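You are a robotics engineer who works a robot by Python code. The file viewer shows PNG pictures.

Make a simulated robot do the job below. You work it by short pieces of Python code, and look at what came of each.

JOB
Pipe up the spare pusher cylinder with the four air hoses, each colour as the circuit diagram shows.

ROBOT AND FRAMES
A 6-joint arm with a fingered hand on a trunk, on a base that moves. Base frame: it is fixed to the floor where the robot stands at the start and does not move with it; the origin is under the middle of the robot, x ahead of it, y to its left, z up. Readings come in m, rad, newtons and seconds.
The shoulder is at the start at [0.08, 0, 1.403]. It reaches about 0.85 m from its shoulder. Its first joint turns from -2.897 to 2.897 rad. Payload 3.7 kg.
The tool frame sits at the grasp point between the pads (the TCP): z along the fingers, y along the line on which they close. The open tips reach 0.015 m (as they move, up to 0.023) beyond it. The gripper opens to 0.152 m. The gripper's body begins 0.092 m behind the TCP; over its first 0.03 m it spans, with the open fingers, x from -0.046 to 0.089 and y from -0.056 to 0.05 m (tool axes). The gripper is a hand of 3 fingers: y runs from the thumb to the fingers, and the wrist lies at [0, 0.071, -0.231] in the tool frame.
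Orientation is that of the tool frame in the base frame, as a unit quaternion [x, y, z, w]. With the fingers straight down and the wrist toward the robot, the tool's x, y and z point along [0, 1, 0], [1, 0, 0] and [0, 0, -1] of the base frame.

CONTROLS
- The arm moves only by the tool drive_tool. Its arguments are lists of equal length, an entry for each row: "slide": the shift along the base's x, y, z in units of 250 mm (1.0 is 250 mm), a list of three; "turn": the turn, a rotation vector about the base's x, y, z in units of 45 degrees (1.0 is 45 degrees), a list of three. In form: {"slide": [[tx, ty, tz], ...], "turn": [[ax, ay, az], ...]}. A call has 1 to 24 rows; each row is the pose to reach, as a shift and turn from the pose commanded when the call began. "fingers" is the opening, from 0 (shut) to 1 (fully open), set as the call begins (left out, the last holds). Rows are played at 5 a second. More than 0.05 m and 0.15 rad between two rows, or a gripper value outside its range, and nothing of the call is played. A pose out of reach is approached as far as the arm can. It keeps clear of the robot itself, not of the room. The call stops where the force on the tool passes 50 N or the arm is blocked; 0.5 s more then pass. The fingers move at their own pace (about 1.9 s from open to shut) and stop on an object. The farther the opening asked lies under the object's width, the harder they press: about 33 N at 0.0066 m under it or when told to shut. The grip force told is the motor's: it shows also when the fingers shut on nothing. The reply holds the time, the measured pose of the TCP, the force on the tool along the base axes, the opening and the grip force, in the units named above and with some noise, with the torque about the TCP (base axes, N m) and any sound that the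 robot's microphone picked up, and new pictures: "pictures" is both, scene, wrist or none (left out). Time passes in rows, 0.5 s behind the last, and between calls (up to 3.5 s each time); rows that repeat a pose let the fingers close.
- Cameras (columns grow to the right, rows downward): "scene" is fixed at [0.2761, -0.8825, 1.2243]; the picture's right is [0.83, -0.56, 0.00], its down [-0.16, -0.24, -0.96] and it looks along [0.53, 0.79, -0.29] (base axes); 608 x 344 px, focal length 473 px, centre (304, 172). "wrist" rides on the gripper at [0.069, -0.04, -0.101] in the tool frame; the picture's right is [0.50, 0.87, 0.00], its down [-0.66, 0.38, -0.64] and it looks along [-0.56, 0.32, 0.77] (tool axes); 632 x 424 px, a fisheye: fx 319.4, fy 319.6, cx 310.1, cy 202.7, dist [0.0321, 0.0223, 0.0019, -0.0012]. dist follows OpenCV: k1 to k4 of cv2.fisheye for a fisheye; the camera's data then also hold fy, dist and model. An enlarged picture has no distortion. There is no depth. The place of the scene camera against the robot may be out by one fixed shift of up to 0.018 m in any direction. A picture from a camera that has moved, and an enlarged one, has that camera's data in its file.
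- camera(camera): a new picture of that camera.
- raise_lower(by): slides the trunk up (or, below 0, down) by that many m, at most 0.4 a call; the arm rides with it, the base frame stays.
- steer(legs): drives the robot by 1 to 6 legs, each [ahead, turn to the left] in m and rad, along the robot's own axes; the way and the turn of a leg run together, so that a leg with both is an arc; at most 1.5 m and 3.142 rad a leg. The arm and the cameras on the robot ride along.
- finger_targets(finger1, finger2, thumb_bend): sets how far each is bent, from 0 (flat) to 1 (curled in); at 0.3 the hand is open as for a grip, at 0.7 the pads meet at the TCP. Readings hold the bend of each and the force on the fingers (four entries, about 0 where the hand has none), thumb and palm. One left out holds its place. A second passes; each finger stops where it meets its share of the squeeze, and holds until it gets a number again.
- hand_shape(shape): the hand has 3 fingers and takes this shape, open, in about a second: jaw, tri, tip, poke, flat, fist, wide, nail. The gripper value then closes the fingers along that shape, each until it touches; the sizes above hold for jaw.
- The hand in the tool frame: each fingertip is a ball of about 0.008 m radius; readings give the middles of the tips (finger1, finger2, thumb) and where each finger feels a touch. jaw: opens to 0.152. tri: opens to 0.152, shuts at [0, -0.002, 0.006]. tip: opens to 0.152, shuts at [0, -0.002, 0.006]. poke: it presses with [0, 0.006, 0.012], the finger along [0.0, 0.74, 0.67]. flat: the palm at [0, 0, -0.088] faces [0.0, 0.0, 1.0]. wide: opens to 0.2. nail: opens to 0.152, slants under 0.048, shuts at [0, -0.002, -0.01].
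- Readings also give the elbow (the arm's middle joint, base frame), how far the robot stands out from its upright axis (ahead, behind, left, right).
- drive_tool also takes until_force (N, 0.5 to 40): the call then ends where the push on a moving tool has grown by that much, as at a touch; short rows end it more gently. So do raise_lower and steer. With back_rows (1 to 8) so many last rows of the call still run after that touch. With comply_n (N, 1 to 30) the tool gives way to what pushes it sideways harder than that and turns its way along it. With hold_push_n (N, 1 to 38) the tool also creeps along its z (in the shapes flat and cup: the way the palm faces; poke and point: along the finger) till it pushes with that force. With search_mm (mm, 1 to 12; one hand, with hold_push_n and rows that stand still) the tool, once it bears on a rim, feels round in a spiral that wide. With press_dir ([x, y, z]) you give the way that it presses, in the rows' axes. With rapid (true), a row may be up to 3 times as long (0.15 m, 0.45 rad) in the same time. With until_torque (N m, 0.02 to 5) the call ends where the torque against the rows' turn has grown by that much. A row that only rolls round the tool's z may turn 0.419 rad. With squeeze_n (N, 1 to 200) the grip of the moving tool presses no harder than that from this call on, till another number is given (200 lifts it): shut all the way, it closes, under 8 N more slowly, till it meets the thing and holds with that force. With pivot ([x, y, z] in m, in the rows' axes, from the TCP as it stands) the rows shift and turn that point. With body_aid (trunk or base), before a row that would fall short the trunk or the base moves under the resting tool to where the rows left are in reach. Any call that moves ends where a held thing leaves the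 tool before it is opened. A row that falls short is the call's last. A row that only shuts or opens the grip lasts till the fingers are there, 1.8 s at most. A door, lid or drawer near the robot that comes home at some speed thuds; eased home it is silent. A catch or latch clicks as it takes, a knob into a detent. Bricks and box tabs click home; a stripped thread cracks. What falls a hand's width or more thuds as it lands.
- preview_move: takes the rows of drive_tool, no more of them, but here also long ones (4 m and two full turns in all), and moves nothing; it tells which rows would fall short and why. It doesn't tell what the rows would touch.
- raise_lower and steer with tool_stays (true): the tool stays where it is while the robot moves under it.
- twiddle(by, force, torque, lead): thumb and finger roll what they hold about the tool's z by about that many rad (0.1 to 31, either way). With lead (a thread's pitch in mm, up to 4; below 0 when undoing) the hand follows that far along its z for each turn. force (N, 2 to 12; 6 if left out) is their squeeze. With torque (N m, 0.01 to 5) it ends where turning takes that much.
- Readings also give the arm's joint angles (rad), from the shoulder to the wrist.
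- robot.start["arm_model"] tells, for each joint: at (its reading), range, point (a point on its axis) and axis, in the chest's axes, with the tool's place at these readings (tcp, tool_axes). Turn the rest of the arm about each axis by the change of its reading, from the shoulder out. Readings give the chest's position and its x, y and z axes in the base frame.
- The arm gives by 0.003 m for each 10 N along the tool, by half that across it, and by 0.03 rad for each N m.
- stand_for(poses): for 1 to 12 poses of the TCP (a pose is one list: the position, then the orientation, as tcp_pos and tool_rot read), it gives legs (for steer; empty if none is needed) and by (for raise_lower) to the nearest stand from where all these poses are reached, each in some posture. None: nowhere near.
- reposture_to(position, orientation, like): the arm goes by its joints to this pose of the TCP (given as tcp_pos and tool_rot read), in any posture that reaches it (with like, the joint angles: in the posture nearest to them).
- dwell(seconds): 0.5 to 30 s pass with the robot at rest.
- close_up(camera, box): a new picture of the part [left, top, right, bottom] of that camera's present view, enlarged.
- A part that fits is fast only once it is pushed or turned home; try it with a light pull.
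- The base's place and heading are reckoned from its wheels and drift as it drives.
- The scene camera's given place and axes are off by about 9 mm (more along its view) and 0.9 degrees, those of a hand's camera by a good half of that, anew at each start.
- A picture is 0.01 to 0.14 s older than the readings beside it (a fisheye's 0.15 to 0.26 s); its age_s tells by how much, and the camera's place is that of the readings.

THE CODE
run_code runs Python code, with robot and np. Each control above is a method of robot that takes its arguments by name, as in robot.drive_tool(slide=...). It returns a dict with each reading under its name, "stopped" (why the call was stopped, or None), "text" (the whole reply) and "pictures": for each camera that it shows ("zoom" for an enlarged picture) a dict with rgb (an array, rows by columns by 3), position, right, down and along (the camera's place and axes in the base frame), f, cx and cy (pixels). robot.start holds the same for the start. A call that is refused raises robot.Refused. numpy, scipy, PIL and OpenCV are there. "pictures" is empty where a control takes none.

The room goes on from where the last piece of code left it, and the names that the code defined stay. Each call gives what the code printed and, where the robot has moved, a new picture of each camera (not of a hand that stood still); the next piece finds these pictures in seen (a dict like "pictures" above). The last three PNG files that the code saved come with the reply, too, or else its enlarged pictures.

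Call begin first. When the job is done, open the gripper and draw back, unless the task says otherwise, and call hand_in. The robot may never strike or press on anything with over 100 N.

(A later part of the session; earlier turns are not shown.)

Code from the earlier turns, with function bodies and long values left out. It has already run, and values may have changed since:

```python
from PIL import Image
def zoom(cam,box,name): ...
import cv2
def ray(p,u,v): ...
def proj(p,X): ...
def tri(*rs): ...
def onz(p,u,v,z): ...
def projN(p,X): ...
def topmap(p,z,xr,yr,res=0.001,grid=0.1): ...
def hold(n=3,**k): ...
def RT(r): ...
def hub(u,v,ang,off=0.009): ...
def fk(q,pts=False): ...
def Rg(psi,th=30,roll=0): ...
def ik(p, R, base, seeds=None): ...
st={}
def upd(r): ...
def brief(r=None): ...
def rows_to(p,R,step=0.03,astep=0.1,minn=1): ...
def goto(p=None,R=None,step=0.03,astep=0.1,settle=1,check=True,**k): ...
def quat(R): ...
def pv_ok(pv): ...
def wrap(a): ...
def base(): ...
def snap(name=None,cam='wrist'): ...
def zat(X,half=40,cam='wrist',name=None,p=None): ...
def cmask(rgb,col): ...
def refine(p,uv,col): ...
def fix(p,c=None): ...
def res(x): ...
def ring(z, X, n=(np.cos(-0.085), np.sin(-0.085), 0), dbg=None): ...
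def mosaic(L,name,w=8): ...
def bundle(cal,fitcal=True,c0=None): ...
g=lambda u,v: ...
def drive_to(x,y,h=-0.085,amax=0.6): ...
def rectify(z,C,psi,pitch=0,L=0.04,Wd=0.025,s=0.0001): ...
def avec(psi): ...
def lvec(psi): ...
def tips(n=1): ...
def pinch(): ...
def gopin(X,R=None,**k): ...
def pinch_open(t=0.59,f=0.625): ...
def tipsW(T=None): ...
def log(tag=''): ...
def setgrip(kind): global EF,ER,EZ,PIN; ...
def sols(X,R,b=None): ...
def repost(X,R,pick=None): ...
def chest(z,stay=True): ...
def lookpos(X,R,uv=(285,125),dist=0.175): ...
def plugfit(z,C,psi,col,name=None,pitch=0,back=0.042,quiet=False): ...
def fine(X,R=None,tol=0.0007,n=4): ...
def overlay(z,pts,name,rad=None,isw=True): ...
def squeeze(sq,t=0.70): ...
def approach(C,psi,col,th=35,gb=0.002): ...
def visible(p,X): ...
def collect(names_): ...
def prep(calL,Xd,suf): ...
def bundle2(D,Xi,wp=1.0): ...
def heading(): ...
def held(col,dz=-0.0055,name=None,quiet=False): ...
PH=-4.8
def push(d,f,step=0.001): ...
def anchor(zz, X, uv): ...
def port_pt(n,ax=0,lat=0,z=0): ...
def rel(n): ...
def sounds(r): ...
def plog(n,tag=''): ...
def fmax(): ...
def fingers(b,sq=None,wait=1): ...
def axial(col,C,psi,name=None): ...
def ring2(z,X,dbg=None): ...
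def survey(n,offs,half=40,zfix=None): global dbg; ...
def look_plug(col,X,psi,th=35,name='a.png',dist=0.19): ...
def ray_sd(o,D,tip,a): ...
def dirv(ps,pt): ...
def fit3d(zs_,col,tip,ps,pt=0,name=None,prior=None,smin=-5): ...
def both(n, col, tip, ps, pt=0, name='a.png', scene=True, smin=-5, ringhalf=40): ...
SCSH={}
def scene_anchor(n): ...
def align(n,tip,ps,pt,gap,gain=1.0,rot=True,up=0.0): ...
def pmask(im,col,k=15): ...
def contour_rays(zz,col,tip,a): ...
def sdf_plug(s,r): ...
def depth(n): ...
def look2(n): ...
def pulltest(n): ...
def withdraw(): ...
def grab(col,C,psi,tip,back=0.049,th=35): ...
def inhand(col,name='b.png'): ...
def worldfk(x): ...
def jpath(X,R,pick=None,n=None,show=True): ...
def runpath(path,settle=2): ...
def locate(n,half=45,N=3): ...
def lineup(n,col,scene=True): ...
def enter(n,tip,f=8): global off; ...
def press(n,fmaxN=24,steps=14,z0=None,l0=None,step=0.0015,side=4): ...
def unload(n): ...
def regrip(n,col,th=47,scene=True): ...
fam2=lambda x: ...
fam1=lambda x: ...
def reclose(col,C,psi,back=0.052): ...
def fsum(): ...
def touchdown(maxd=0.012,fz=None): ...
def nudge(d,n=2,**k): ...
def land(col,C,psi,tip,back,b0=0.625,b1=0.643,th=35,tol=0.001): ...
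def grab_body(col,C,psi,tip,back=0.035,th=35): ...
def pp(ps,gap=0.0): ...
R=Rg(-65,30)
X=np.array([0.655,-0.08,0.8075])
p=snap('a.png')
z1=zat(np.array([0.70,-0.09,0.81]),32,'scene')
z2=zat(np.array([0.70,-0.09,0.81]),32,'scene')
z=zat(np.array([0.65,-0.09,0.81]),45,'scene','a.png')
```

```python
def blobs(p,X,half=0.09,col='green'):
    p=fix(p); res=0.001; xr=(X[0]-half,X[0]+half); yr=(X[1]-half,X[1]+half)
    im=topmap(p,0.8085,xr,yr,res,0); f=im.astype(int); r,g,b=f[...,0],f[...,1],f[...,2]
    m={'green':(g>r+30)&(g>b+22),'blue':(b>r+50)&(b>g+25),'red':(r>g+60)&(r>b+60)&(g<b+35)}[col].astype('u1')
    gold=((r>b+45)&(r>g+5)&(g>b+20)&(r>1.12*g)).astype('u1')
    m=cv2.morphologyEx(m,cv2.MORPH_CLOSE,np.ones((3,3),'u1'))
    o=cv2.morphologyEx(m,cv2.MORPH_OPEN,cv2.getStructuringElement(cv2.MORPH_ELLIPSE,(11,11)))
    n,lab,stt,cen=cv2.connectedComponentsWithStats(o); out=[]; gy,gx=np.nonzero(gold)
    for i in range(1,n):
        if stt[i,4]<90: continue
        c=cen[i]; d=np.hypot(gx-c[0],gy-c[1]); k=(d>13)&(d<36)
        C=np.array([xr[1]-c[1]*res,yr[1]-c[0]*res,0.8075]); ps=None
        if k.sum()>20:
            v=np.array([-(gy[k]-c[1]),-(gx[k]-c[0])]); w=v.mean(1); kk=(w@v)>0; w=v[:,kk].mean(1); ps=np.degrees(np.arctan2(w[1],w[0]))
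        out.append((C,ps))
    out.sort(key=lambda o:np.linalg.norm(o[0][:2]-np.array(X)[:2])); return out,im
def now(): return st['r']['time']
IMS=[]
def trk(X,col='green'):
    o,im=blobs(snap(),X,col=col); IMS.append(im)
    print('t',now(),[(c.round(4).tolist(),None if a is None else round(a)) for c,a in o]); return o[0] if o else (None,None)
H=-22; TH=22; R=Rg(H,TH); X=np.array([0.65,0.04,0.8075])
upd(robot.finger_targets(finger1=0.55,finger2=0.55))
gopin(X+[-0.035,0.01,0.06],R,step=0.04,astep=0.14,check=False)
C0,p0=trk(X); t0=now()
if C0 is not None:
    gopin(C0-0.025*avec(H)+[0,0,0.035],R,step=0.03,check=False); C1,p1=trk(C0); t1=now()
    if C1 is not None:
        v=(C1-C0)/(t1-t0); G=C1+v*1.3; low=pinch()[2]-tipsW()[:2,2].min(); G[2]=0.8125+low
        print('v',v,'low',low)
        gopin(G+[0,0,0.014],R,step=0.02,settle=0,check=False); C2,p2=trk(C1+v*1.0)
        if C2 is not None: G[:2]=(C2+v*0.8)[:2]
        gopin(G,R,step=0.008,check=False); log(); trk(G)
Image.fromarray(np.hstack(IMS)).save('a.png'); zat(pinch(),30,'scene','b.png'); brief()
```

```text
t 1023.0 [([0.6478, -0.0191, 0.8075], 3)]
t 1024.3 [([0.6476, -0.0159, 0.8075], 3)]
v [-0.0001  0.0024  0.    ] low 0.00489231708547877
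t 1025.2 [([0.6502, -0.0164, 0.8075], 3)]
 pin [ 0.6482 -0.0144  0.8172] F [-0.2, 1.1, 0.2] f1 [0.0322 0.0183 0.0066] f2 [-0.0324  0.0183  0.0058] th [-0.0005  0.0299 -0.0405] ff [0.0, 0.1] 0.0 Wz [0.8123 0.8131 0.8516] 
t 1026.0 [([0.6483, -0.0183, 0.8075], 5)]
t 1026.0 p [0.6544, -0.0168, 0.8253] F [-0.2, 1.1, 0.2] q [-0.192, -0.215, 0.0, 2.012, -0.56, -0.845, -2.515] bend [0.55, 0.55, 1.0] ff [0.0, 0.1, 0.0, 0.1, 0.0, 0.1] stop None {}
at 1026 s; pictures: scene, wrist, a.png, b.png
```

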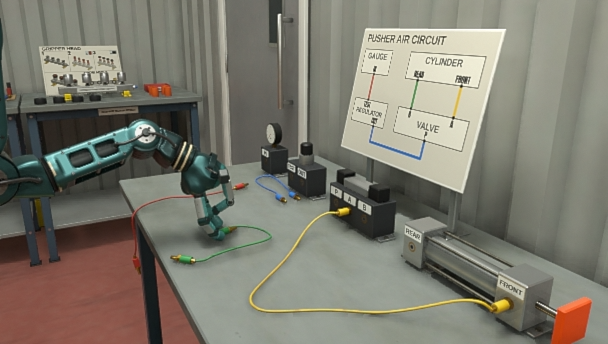

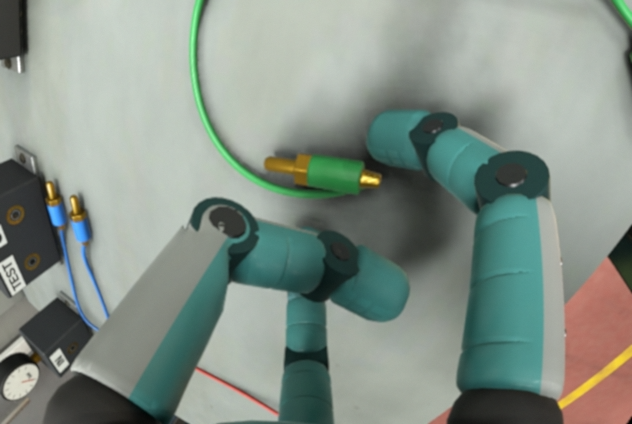

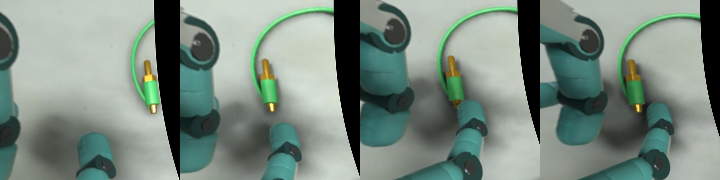

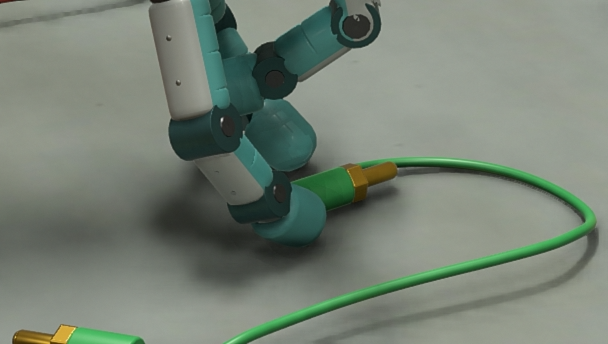

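```python
IMS=[]; C,ps=trk(pinch()); R=Rg(-15,22)
G=C.copy(); G[2]=0.8165; G[:2]+=0.001*avec(4)[:2]
gopin(G,R,step=0.008,astep=0.06,check=False); upd(hold(1,squeeze_n=5)); upd(robot.finger_targets(finger1=0.63,finger2=0.63)); log()
C,ps=trk(pinch()); G=C.copy(); G[2]=pinch()[2]-(tipsW()[:2,2].min()-0.8100); gopin(G,R,step=0.003,check=False); log(); trk(pinch())
upd(robot.finger_targets(finger1=0.70,finger2=0.70)); tips(2); log('light'); fingers(0.70,13); log('sq'); trk(pinch())
Image.fromarray(np.hstack(IMS)).save('a.png'); zat(pinch(),80,name='b.png'); zat(pinch()+[-0.05,-0.06,0],35,'scene','c.png'); brief()
```

```text
t 1026.0 [([0.6487, -0.0178, 0.8075], 3)]
 pin [ 0.6492 -0.0174  0.817 ] F [0.23, 0.31, 0.04] f1 [0.0239 0.014  0.0067] f2 [-0.0253  0.014   0.0069] th [ 0.0006  0.029  -0.0397] ff [0.0, 0.0] 0.1 Wz [0.8137 0.8134 0.851 ] 
t 1032.7 [([0.6431, -0.0174, 0.8075], -28)]
 pin [ 0.6435 -0.0164  0.8146] F [-0.1, 0.5, 1.2] f1 [0.0185 0.011  0.0076] f2 [-0.0185  0.011   0.0065] th [ 0.0006  0.029  -0.0397] ff [0.0, 0.2] 0.1 Wz [0.8115 0.8126 0.8487] 
t 1034.1 [([0.6465, -0.0151, 0.8075], -28)]
light pin [ 0.6434 -0.0162  0.815 ] F [-0.48, 0.28, 0.79] f1 [0.0144 0.0079 0.0062] f2 [-0.015   0.0079  0.0086] th [-0.0006  0.0288 -0.0402] ff [1.3, 0.4] 0.0 Wz [0.8144 0.8122 0.8497] [[0.0068, 0.0078, 0.0111], [-0.0065, 0.0106, 0.01], None]
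sq pin [ 0.6422 -0.0168  0.8165] F [0.08, 0.55, 4.5] f1 [0.0146 0.009  0.0108] f2 [-0.0084  0.0049  0.0066] th [ 0.0005  0.0284 -0.0416] ff [4.6, 0.8] 0.0 Wz [0.8112 0.8166 0.8524] [[0.0105, 0.0076, 0.0122], [-0.003, 0.0074, 0.0093], None]
t 1038.8 [([0.6531, -0.0205, 0.8075], -41)]
t 1038.8 p [0.6486, -0.0185, 0.8246] F [0.08, 0.55, 4.5] q [-0.113, -0.246, 0.0, 2.033, -0.358, -0.75, -2.745] bend [0.64, 0.69, 1.0] ff [4.6, 0.8, 0.0, 0.0, 0.0, 0.1] stop None {}
at 1039 s; pictures: scene, wrist, a.png, b.png, c.png
```

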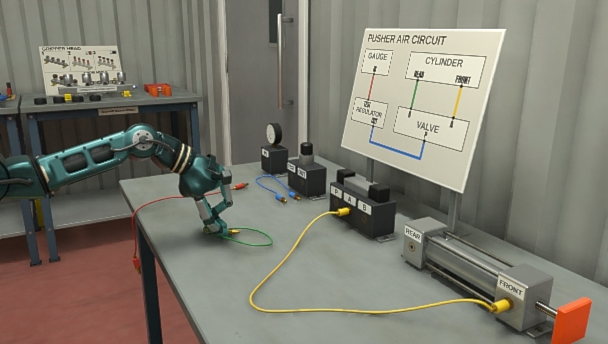

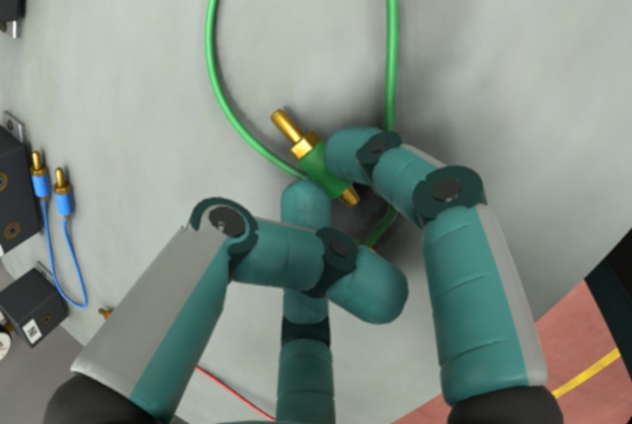

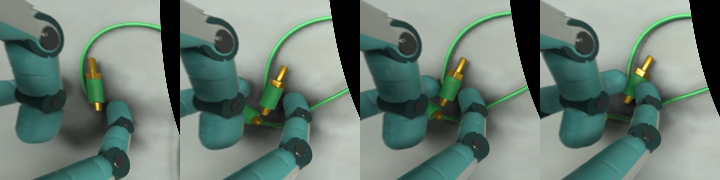

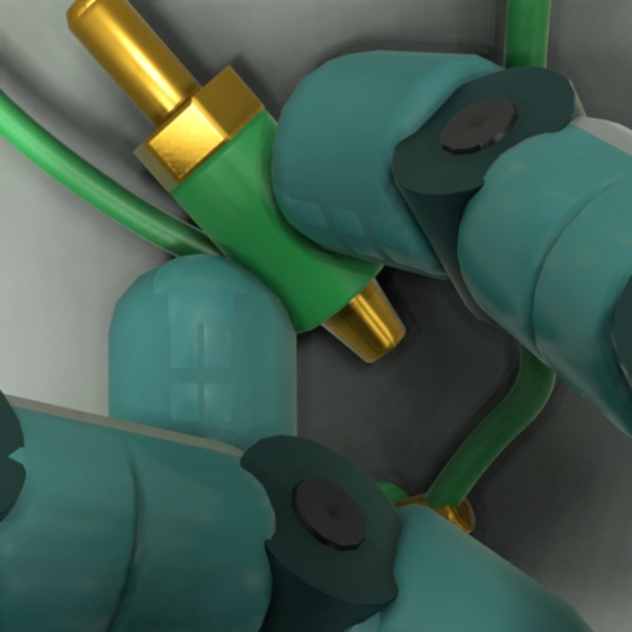

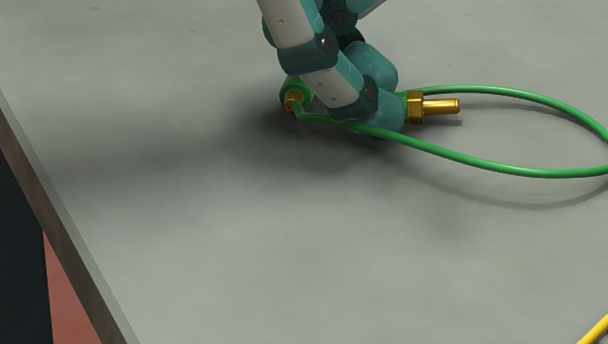

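```python
upd(hold(1,squeeze_n=12)); upd(robot.finger_targets(finger1=0.62,finger2=0.62)); nudge([0,0,0.002],1); log()
IMS=[]; trk(pinch()); zat(pinch(),100,name='b.png'); tips(4); trk(pinch()); Image.fromarray(np.hstack(IMS)).resize((1080,540)).save('a.png'); zat(pinch()+[0.02,-0.0,0],30,'scene','c.png'); brief()
```

```text
pin [ 0.6431 -0.018   0.8174] F [-0.01, 0.1, 0.04] f1 [0.0163 0.01   0.0103] f2 [-0.0197  0.0109  0.0072] th [ 0.0002  0.0286 -0.0401] ff [0.0, 0.0] 0.1 Wz [0.8122 0.8148 0.852 ] 
t 1042.0 [([0.6576, -0.0147, 0.8075], -39)]
t 1044.5 [([0.658, -0.0147, 0.8075], -41)]
t 1044.5 p [0.6494, -0.0196, 0.8255] F [0.14, -0.09, 0.02] q [-0.112, -0.244, 0.0, 2.035, -0.353, -0.754, -2.751] bend [0.62, 0.62, 1.0] ff [0.0, 0.0, 0.1, 0.0, 0.1, 0.1] stop None {}
at 1044 s; pictures: scene, wrist, b.png, a.png, c.png
```

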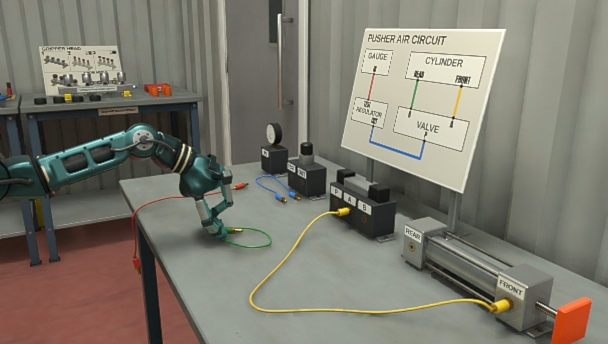

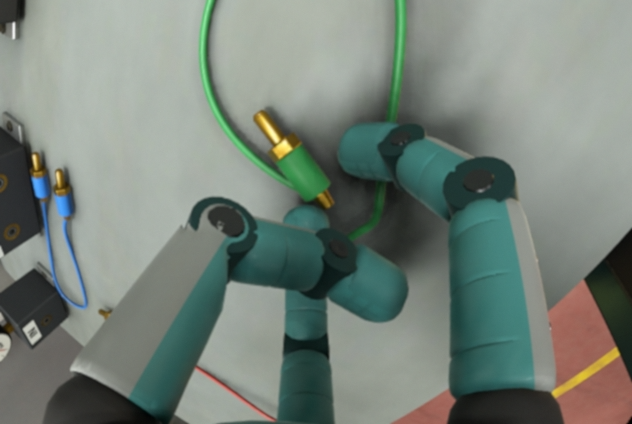

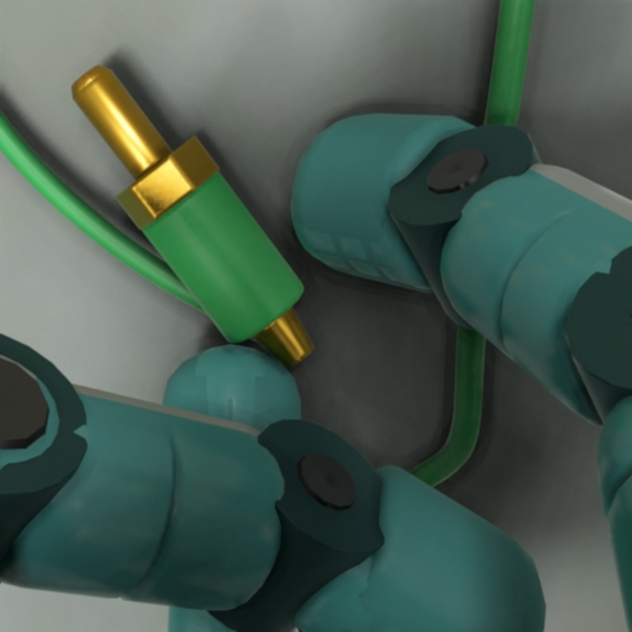

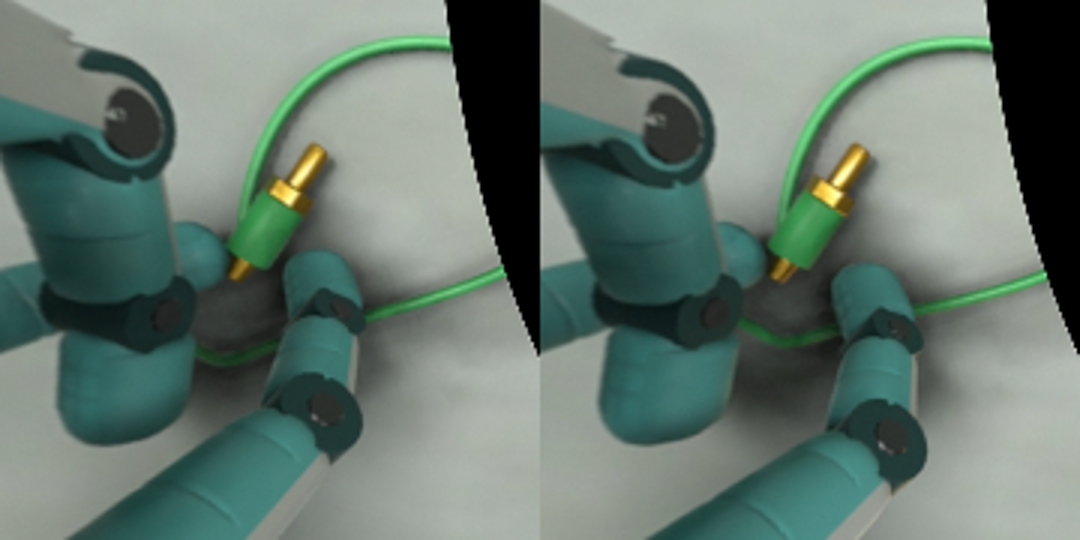

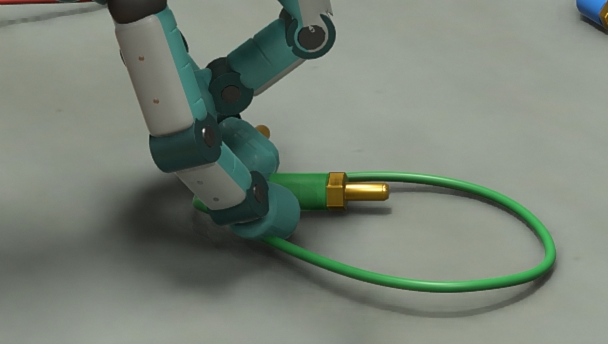

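```python
C=np.array([0.658,-0.0147,0.8075]); z=zat(C,85); C,psi,tip=plugfit(z,C,-37,'green')
R=Rg(psi,28); G=tip-0.036*avec(psi); G[2]=0.8165; gopin(G,R,step=0.004,astep=0.05,settle=2)
for i in range(3):
    C,psi,tip,ax,lat,z=axial('green',C,psi); e=(ax-0.034)*avec(psi)+lat*lvec(psi)
    if np.abs(e).max()<0.0012: break
    nudge(e)
fingers(0.643,12); touchdown(); log('down'); C,psi,tip,ax,lat,za=axial('green',C,psi)
fingers(0.70,5,3); log('light'); C,psi,tip,ax,lat,zb=axial('green',C,psi)
Image.fromarray(np.hstack([za['rgb'],zb['rgb']])).save('a.png')
```

```text
few rows
plug C [ 0.6665 -0.0182  0.8075] psi -19.9 tip [ 0.6971 -0.0293  0.8075] w stem 0.00 body 0.00 n 0/0
few rows
PIN behind tip 42.3 mm, rear lateral -5.0 mm, yaw 7.2
few rows
PIN behind tip 50.2 mm, rear lateral 8.2 mm, yaw -16.2
few rows
PIN behind tip 41.5 mm, rear lateral 3.2 mm, yaw -21.2
down pin [ 0.696  -0.0276  0.8107] F [-0.33, 0.85, 3.05] f1 [0.0168 0.0101 0.0059] f2 [-0.0157  0.009   0.0054] th [ 0.0001  0.0296 -0.0412] ff [0.5, 0.0] 0.0 Wz [0.8094 0.8104 0.8419] [[0.0123, 0.0126, 0.0155], None, None]
few rows
PIN behind tip 33.1 mm, rear lateral 22.0 mm, yaw -79.0
light pin [ 0.6956 -0.0285  0.8104] F [-0.19, 0.18, 0.26] f1 [0.0078 0.0046 0.0069] f2 [-0.0076  0.0038  0.0068] th [ 0.0003  0.0273 -0.0435] ff [0.0, 0.0] 0.0 Wz [0.8109 0.8113 0.8447] 
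few rows
PIN behind tip 43.2 mm, rear lateral 14.4 mm, yaw -70.4
at 1064 s; pictures: scene, wrist, a.png
```

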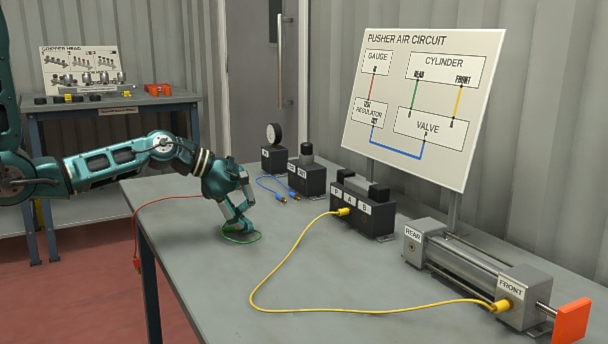

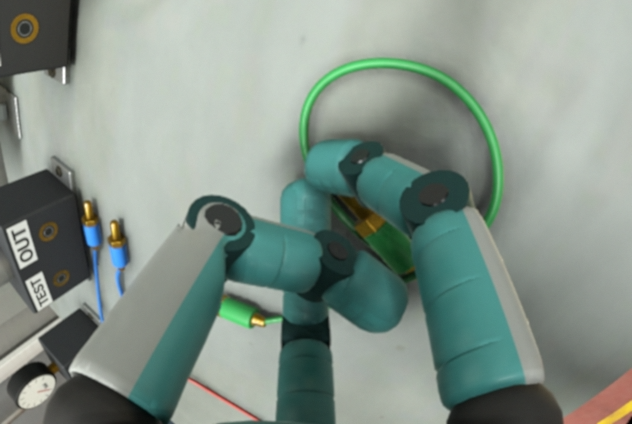

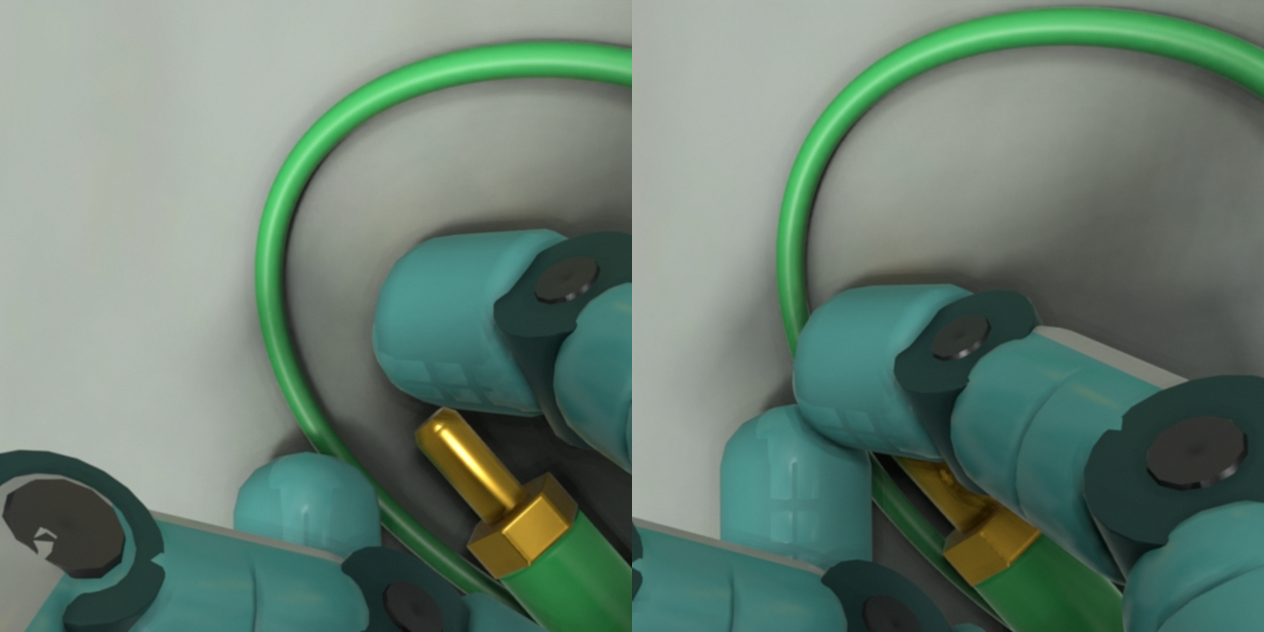

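```python
fingers(0.60,12); gopin(pinch()+[0,0,0.03],step=0.008,check=False)
R=Rg(-30,25); X=np.array([0.68,0.0,0.8075]); goto(lookpos(X,R,(290,90),0.21),R,step=0.025,astep=0.08)
L=[]
for i in range(3):
    p=snap(); L.append(topmap(fix(p),0.8075,(0.54,0.82),(-0.12,0.14),res=0.0007,grid=0.05)); print(now(),blobs(p,X,0.14)[0]); 
    if i<2: tips(4)
Image.fromarray(np.hstack(L)).save('a.png'); zat(X,30,'scene','c.png')
```

```text
1069.1 [(array([ 0.7278, -0.0517,  0.8075]), np.float64(-14.641015692539789)), (array([0.7457, 0.0436, 0.8075]), np.float64(5.598337250267889))]
1071.2 [(array([ 0.7281, -0.0513,  0.8075]), np.float64(-15.058823991812288)), (array([0.7458, 0.0441, 0.8075]), np.float64(5.833865698769944))]
1073.2 [(array([ 0.7281, -0.0513,  0.8075]), np.float64(-14.82761557484867)), (array([0.7458, 0.0441, 0.8075]), np.float64(5.854143874222649))]
at 1073 s; pictures: scene, wrist, a.png, c.png
```

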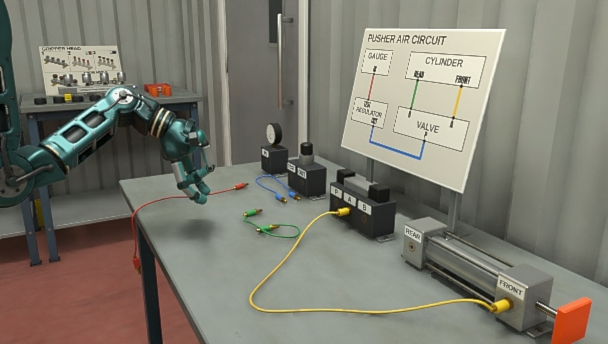

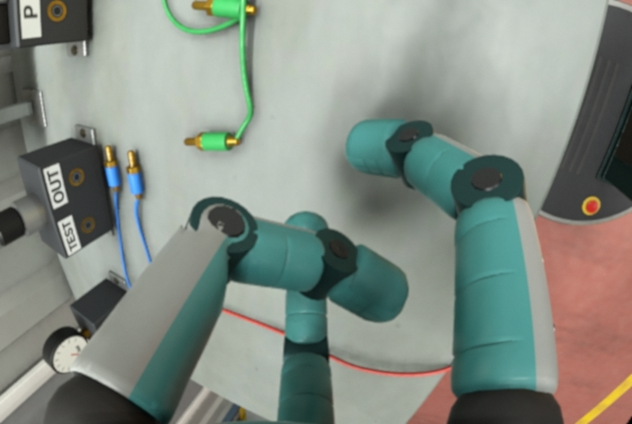

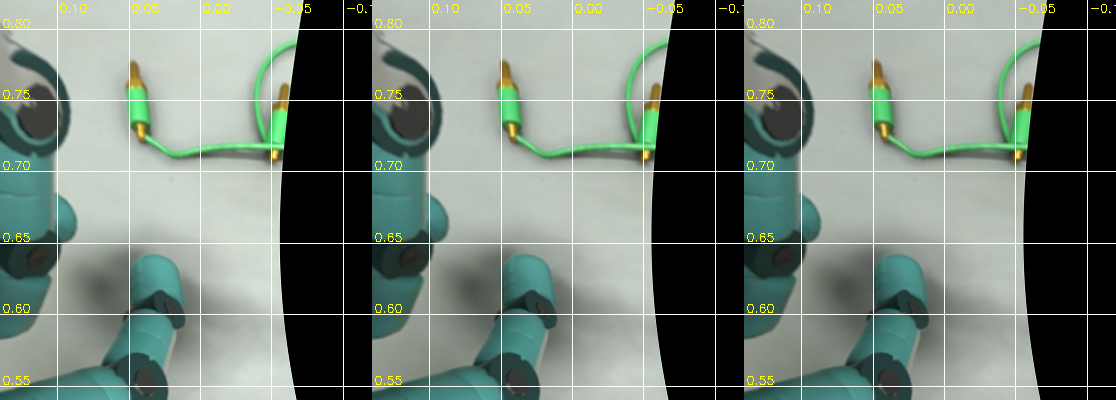

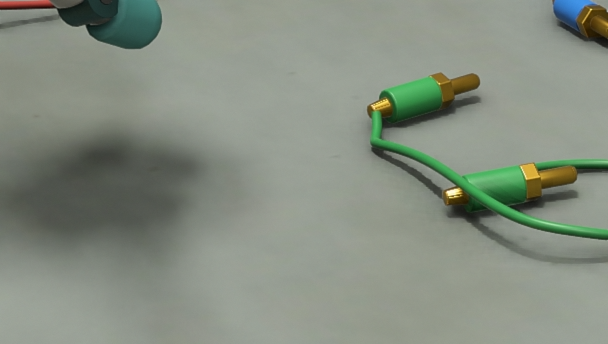

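```python
b=base(); print(b, st['r']['joint angles'])
def show(X,R,b):
    return [np.round(s,2).tolist() for s in sols(X,R,b)]
for cz in (1.15,1.22,1.33,1.43):
    bb=list(b); bb[3]=cz
    print('chest',cz)
    for h,th in ((6,35),(6,45),(-5,35)):
        print('  pick',h,th,show([0.729,0.042,0.809],Rg(h,th),bb))
    for n in ('B','REAR'):
        print('  ',n,show(port_pt(n,-0.035),Rg(PH,46),bb))
```

```text
(0.2097, 0.0261, -0.107, 1.328) [-0.517, -0.176, 0.0, 2.196, -0.878, -1.262, -2.276]
chest 1.15
  pick 6 35 []
  pick 6 45 []
  pick -5 35 [[-0.27, 0.03, 2.31, -0.27, -1.05, -2.94]]
   B [[0.37, 0.39, 1.75, 0.6, -0.75, 2.65], [0.37, 0.39, 1.75, -2.54, 0.75, -0.5]]
   REAR [[0.69, 0.62, 1.35, 1.07, -0.84, 2.2], [0.69, 0.62, 1.35, -2.07, 0.84, -0.94]]
chest 1.22
  pick 6 35 []
  pick 6 45 [[-0.12, -0.18, 2.09, 0.22, -0.44, 2.93]]
  pick -5 35 [[-0.27, -0.07, 2.12, -0.34, -0.78, -2.83], [-0.27, -0.07, 2.12, 2.8, 0.78, 0.31]]
   B [[0.37, 0.33, 1.58, 0.81, -0.56, 2.39], [0.37, 0.33, 1.58, -2.34, 0.56, -0.75]]
   REAR [[0.69, 0.58, 1.15, 1.29, -0.75, 1.89], [0.69, 0.58, 1.15, -1.85, 0.75, -1.25]]
chest 1.33
  pick 6 35 [[-0.13, -0.12, 1.75, 0.25, -0.33, 2.88]]
  pick 6 45 [[-0.12, -0.18, 1.67, 1.5, -0.09, 1.64], [-0.12, -0.18, 1.67, -1.65, 0.09, -1.5]]
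  pick -5 35 [[-0.27, -0.12, 1.74, 2.49, 0.4, 0.67], [-0.27, -0.12, 1.74, -0.65, -0.4, -2.47]]
   B [[0.37, 0.33, 1.16, 1.59, -0.4, 1.52], [0.37, 0.33, 1.15, -1.55, 0.4, -1.63]]
   REAR [[0.69, 0.75, 0.39, 1.94, -0.78, 1.02], [0.69, 0.75, 0.39, -1.2, 0.78, -2.13]]
chest 1.43
  pick 6 35 [[-0.13, -0.04, 1.27, 2.35, -0.11, 0.77], [-0.13, -0.04, 1.27, -0.79, 0.11, -2.37]]
  pick 6 45 [[-0.12, -0.05, 1.13, -0.23, 0.42, -2.94]]
  pick -5 35 [[-0.27, -0.03, 1.26, 1.27, 0.25, 1.94], [-0.27, -0.03, 1.26, -1.87, -0.25, -1.2]]
   B []
   REAR []
at 1073 s; pictures: none, as the robot has not moved
```

```python
for by in (0.17,0.2):
  for cz in (1.15,1.2,1.3):
    bb=(0.22,by,-0.085,cz)
    print(by,cz,'pick',show([0.729,0.042,0.809],Rg(6,35),bb),'B',show(port_pt('B',-0.03),Rg(PH,46),bb))
gopin(pinch()+[0,0,0.03],step=0.02); chest(1.43,False); drive_to(0.22,0.18); brief(); print(base(),pinch())
```

```text
0.17 1.15 pick [[0.44, 0.09, 2.23, 0.66, -1.16, 2.66]] B [[0.67, 0.62, 1.34, 1.04, -0.8, 2.22], [0.67, 0.62, 1.34, -2.1, 0.8, -0.93]]
0.17 1.2 pick [[0.44, 0.02, 2.1, 0.73, -1.01, 2.51]] B [[0.67, 0.59, 1.21, 1.2, -0.73, 2.0], [0.67, 0.59, 1.21, -1.94, 0.73, -1.14]]
0.17 1.3 pick [[0.44, -0.05, 1.79, 0.97, -0.75, 2.14], [0.44, -0.05, 1.79, -2.17, 0.75, -1.0]] B [[0.67, 0.65, 0.72, 1.71, -0.68, 1.33], [0.67, 0.65, 0.72, -1.43, 0.68, -1.81]]
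0.2 1.15 pick [[0.52, 0.14, 2.17, 0.75, -1.19, 2.59]] B [[0.72, 0.69, 1.21, 1.13, -0.81, 2.11], [0.72, 0.69, 1.21, -2.01, 0.81, -1.03]]
0.2 1.2 pick [[0.52, 0.06, 2.05, 0.81, -1.06, 2.44]] B [[0.72, 0.67, 1.06, 1.29, -0.75, 1.88], [0.72, 0.67, 1.06, -1.85, 0.75, -1.26]]
0.2 1.3 pick [[0.52, -0.0, 1.74, 1.04, -0.82, 2.07], [0.52, -0.0, 1.74, -2.11, 0.82, -1.07]] B [[0.72, 0.85, 0.29, 1.94, -0.78, 1.02], [0.72, 0.86, 0.28, -1.2, 0.78, -2.13]]
[[0.0, -0.578], [-0.138, 0.0], [0.0, 1.2], [0.135, 0.0], [0.0, -0.6]]
t 1084.5 p [0.6477, 0.1775, 1.022] F [-0.3, -1.0, -0.6] q [-0.515, -0.136, 0.0, 2.283, -0.848, -1.344, -2.375] bend [0.6, 0.6, 0.99] ff [0.1, 0.0, 0.1, 0.1, 0.0, 0.0] stop None {}
(0.2201, 0.176, -0.11, 1.4303) [0.6424 0.1806 1.0135]
at 1085 s; pictures: scene, wrist
```

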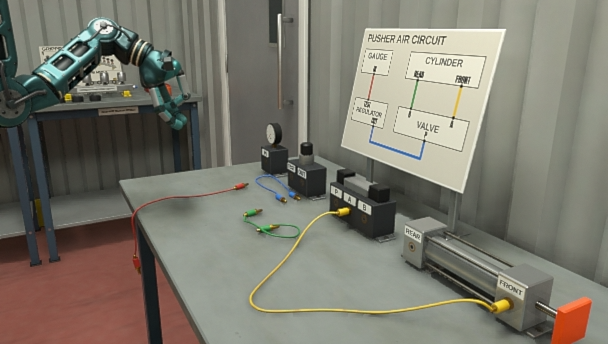

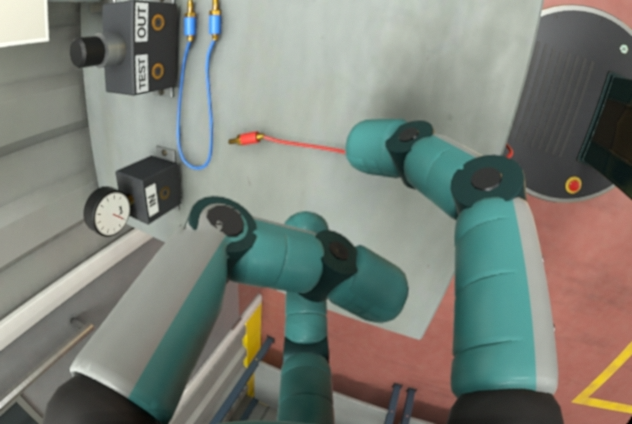

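```python
repost([0.68,0.06,1.04],Rg(12,30),pick=fam1); brief()
chest(1.32,False); chest(1.22,True); brief()
C,psi,tip=look_plug('green',[0.7545,0.045,0.8075],6); print(blobs(snap(),C)[0]); brief()
```

```text
to [ 0.48 -0.03  2.23  0.79 -1.23  2.48]
t 1090.3 p [0.6862, 0.0608, 1.0496] F [0.6, -0.6, 0.2] q [0.485, -0.026, 0.0, 2.224, 0.796, -1.237, 2.478] bend [0.6, 0.6, 1.0] ff [0.0, 0.1, 0.0, 0.0, 0.1, 0.1] stop None {}
t 1094.3 p [0.686, 0.0614, 0.9399] F [0.5, 0.2, -0.7] q [0.485, 0.195, 0.0, 2.44, 0.74, -1.555, 2.784] bend [0.6, 0.6, 0.99] ff [0.0, 0.1, 0.0, 0.0, 0.0, 0.1] stop None {}
plug C [0.7432 0.0385 0.8075] psi 6.1 tip [0.7755 0.0419 0.8075] w stem 6.53 body 14.27 n 95/169
[(array([0.7437, 0.0384, 0.8075]), np.float64(5.28756956575902))]
t 1096.5 p [0.7068, 0.0357, 0.8629] F [-0.33, -0.6, 0.3] q [0.508, 0.012, 0.0, 2.211, 0.785, -1.143, 2.525] bend [0.6, 0.6, 0.99] ff [0.1, 0.0, 0.0, 0.0, 0.0, 0.1] stop None {}
at 1096 s; pictures: scene, wrist, a.png
```

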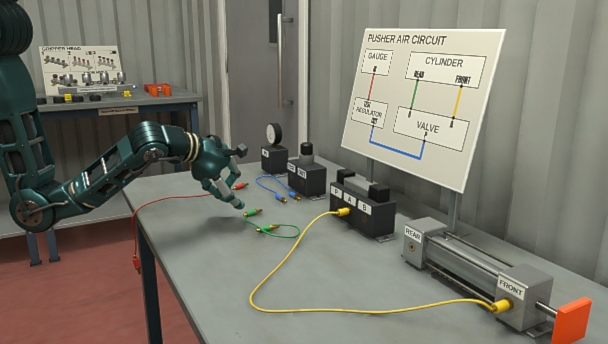

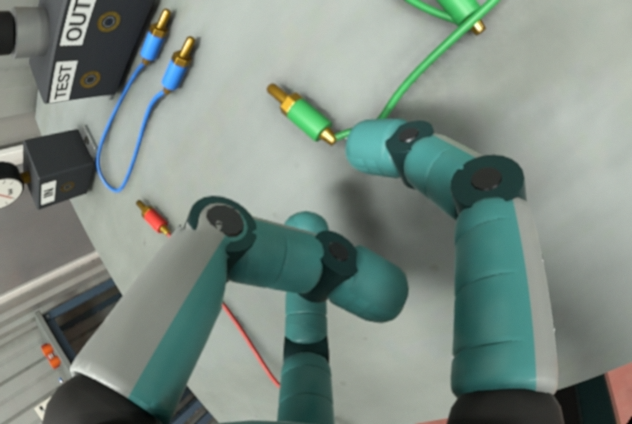

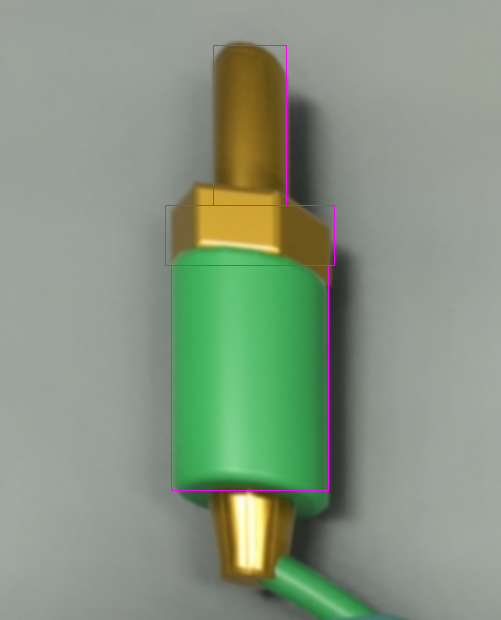

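```python
C,psi,tip=grab('green',C,psi,tip,back=0.049); brief()
```

```text
PIN behind tip 50.6 mm, rear lateral 1.7 mm, yaw 0.2
PIN behind tip 47.9 mm, rear lateral 0.1 mm, yaw 0.1
PIN behind tip 48.6 mm, rear lateral -0.6 mm, yaw 0.2
PIN behind tip 51.9 mm, rear lateral -3.0 mm, yaw -1.3
PIN behind tip 49.9 mm, rear lateral -1.3 mm, yaw -1.5
down pin [0.7308 0.0341 0.8112] F [0.25, -0.24, 0.58] f1 [0.0173 0.0098 0.0049] f2 [-0.0171  0.01    0.006 ] th [ 0.0002  0.0287 -0.0409] ff [0.0, 0.7] 0.0 Wz [0.811  0.8098 0.8379] [None, [-0.0133, 0.0136, 0.0161], None]
closed pin [0.7306 0.034  0.8107] F [0.15, 0.05, 0.97] f1 [0.0087 0.0047 0.0068] f2 [-0.0091  0.005   0.0072] th [ 0.0002  0.0291 -0.0436] ff [2.4, 2.8] 0.0 Wz [0.8118 0.8112 0.8394] [[0.0044, 0.0052, 0.0105], [-0.0029, 0.0051, 0.0101], None]
PIN behind tip 55.7 mm, rear lateral -1.0 mm, yaw 0.2
t 1114.2 p [0.7353, 0.0345, 0.82] F [0.15, 0.05, 0.97] q [0.447, 0.024, 0.0, 2.028, 0.787, -0.986, 2.431] bend [0.68, 0.68, 1.0] ff [2.4, 2.8, 0.1, 0.0, 0.0, 0.0] stop None {}
at 1114 s; pictures: scene, wrist, a.png
```

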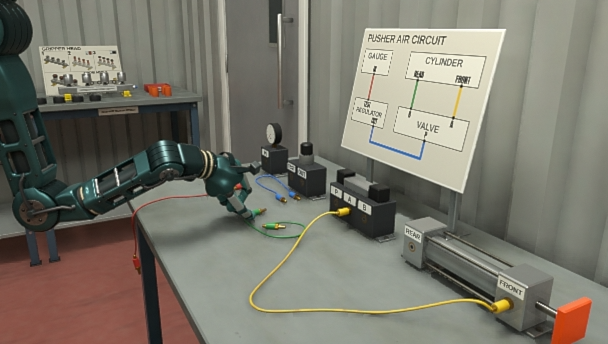

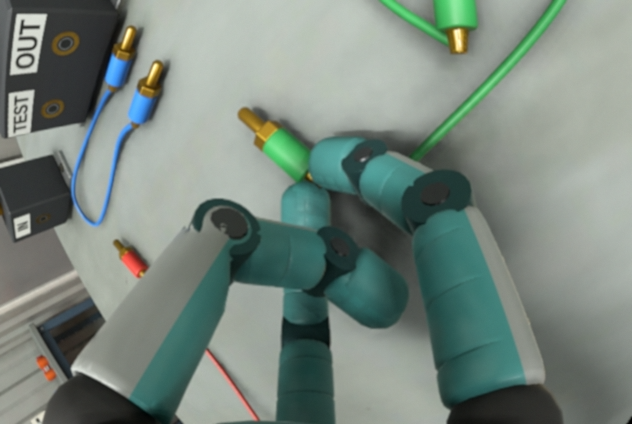

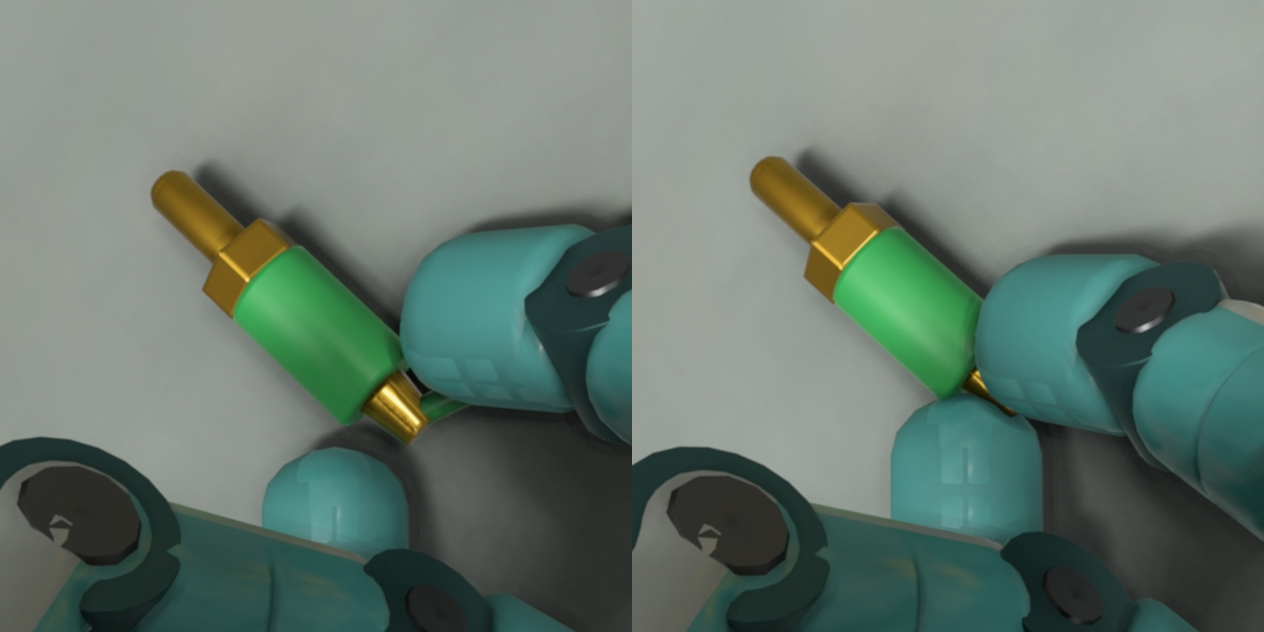

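```python
fingers(0.715,16); log('sq')
for i in range(3): nudge([0,0,0.004],2); log()
inhand('green'); zat(pinch()+[0.02,0,0],20,'scene','c.png')
```

```text
sq pin [0.7295 0.0341 0.8108] F [-0.09, -0.02, -0.09] f1 [0.0085 0.0044 0.0054] f2 [-0.0084  0.0041  0.0067] th [-0.0001  0.0274 -0.0457] ff [4.9, 5.0] 0.0 Wz [0.8132 0.8122 0.8422] [[0.003, 0.0061, 0.0087], [-0.003, 0.0046, 0.0086], None]
 pin [0.7296 0.0342 0.8138] F [-0.12, -0.31, -0.7] f1 [0.0085 0.0044 0.0054] f2 [-0.0089  0.0038  0.0065] th [-0.0005  0.0282 -0.0442] ff [4.8, 5.1] 0.0 Wz [0.8162 0.8156 0.8435] [[0.0029, 0.0058, 0.0088], [-0.0035, 0.0056, 0.0086], None]
 pin [0.7293 0.0348 0.8181] F [-0.5, -0.25, -0.03] f1 [0.0085 0.0044 0.0054] f2 [-0.0089  0.0038  0.0065] th [-0.0005  0.0282 -0.0442] ff [4.7, 4.9] 0.0 Wz [0.8205 0.8199 0.8478] [[0.0039, 0.006, 0.0088], [-0.0027, 0.0049, 0.0088], None]
 pin [0.7293 0.0333 0.8227] F [-0.13, 0.26, -0.11] f1 [0.0085 0.0044 0.0054] f2 [-0.0089  0.0038  0.0065] th [-0.0005  0.0282 -0.0442] ff [4.9, 5.1] 0.0 Wz [0.8251 0.8245 0.8524] [[0.0033, 0.0058, 0.0091], [-0.0028, 0.0051, 0.0089], None]
in hand: tip ax 54.4 lat -1.6 up -7.0, yaw 0.9 pitch -6.4 rms 0.08 [194]
at 1119 s; pictures: scene, wrist, b.png, c.png
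```

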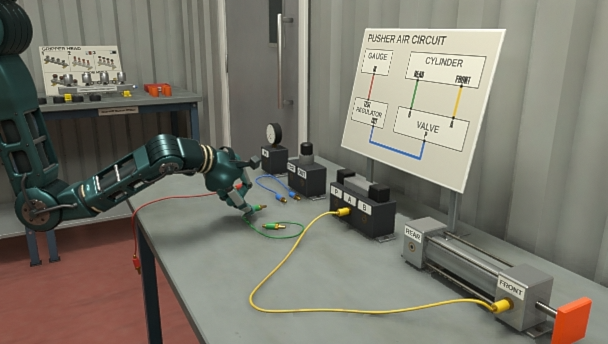

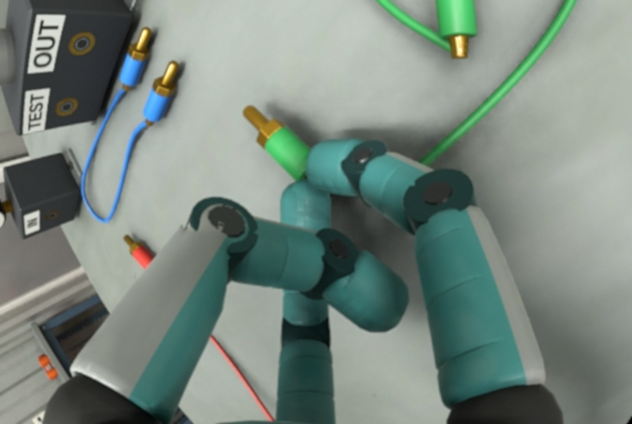

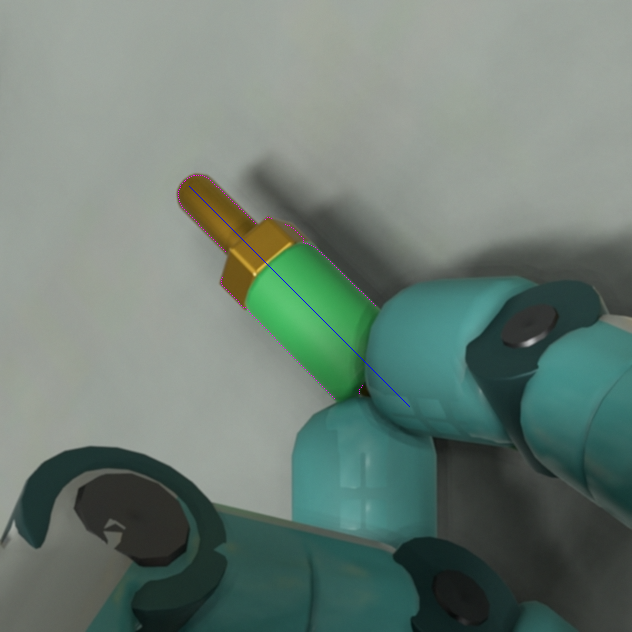

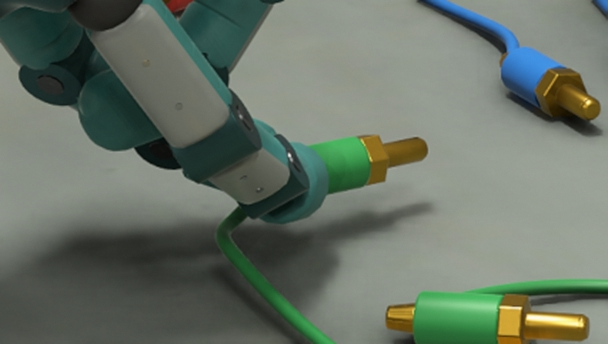

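```python
R=Rg(PH,42)
gopin([0.71,0.02,0.855],Rg(2,40),step=0.008); gopin([0.65,-0.03,0.865],Rg(0,42),step=0.01); log(); z1=zat(np.array([0.70,-0.09,0.82]),40,'scene')
gopin([0.64,-0.12,0.865],R,step=0.01); gopin([0.68,-0.18,0.865],R,step=0.01); log(); z2=zat(np.array([0.70,-0.09,0.82]),40,'scene')
Image.fromarray(np.vstack([z1['rgb'],z2['rgb']])).save('a.png'); brief()
```

```text
pin [ 0.6519 -0.0301  0.8642] F [-0.7, -0.1, -0.5] f1 [0.0066 0.0042 0.0049] f2 [-0.0058  0.004   0.005 ] th [ 0.0004  0.0286 -0.0433] ff [6.7, 6.1] 0.0 Wz [0.8676 0.8677 0.8874] [[0.0034, 0.0072, 0.0128], [-0.0023, 0.0075, 0.0123], None]
 pin [ 0.6821 -0.1807  0.8649] F [-0.8, 0.7, 0.2] f1 [0.0066 0.0042 0.0049] f2 [-0.0058  0.004   0.005 ] th [-0.0006  0.0282 -0.045 ] ff [6.7, 6.3] 0.1 Wz [0.8684 0.8684 0.8892] [[0.0031, 0.0066, 0.0127], [-0.0021, 0.0067, 0.0132], None]
t 1127.9 p [0.6855, -0.181, 0.8748] F [-0.8, 0.7, 0.2] q [0.967, 0.293, 0.0, 1.778, 1.141, -1.148, 2.203] bend [0.7, 0.71, 1.0] ff [6.7, 6.3, 0.0, 0.0, 0.1, 0.1] stop None {}
at 1128 s; pictures: scene, wrist, a.png
```

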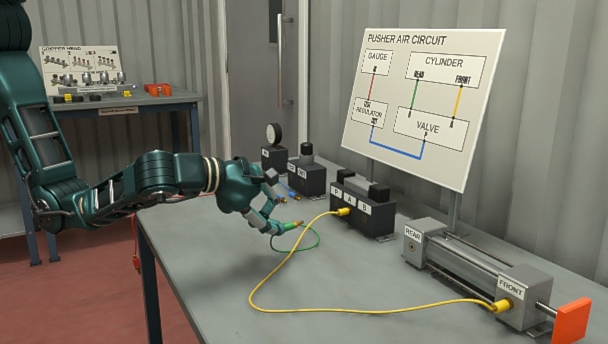

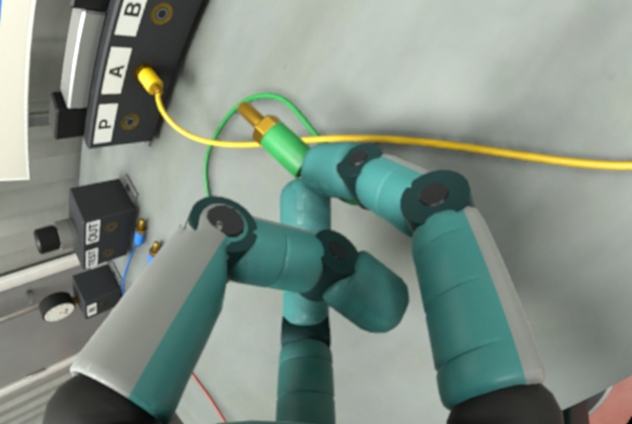

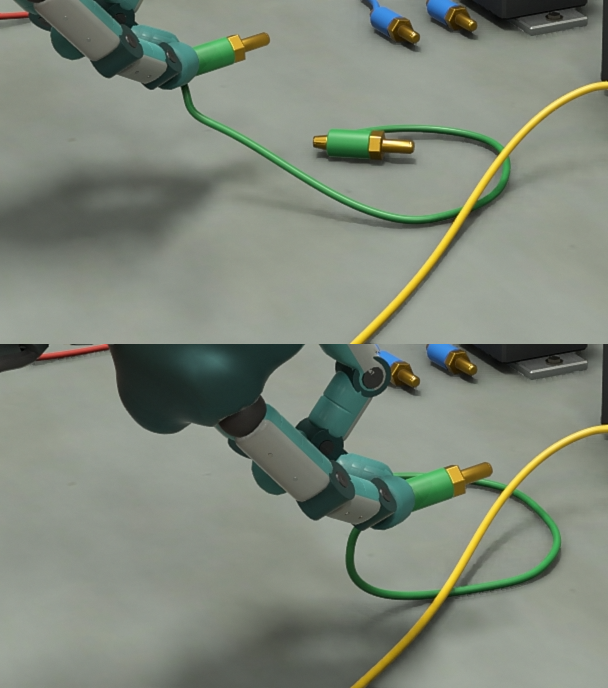

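```python
tips(2); log(); inhand('green'); zat(pinch()+[0.01,0,0],16,'scene','c.png'); zat(pinch(),45,name='a.png')
```

```text
pin [ 0.6817 -0.1807  0.8647] F [-0.13, 0.29, -0.21] f1 [0.0066 0.0042 0.0049] f2 [-0.0058  0.004   0.005 ] th [-0.0006  0.0282 -0.045 ] ff [6.6, 6.5] 0.1 Wz [0.8682 0.8682 0.889 ] [[0.0024, 0.0071, 0.0136], [-0.0019, 0.0069, 0.0135], None]
in hand: tip ax 25.7 lat -21.6 up 37.0, yaw 28.8 pitch -26.9 rms 0.31 [137]
at 1129 s; pictures: scene, wrist, b.png, c.png, a.png
```

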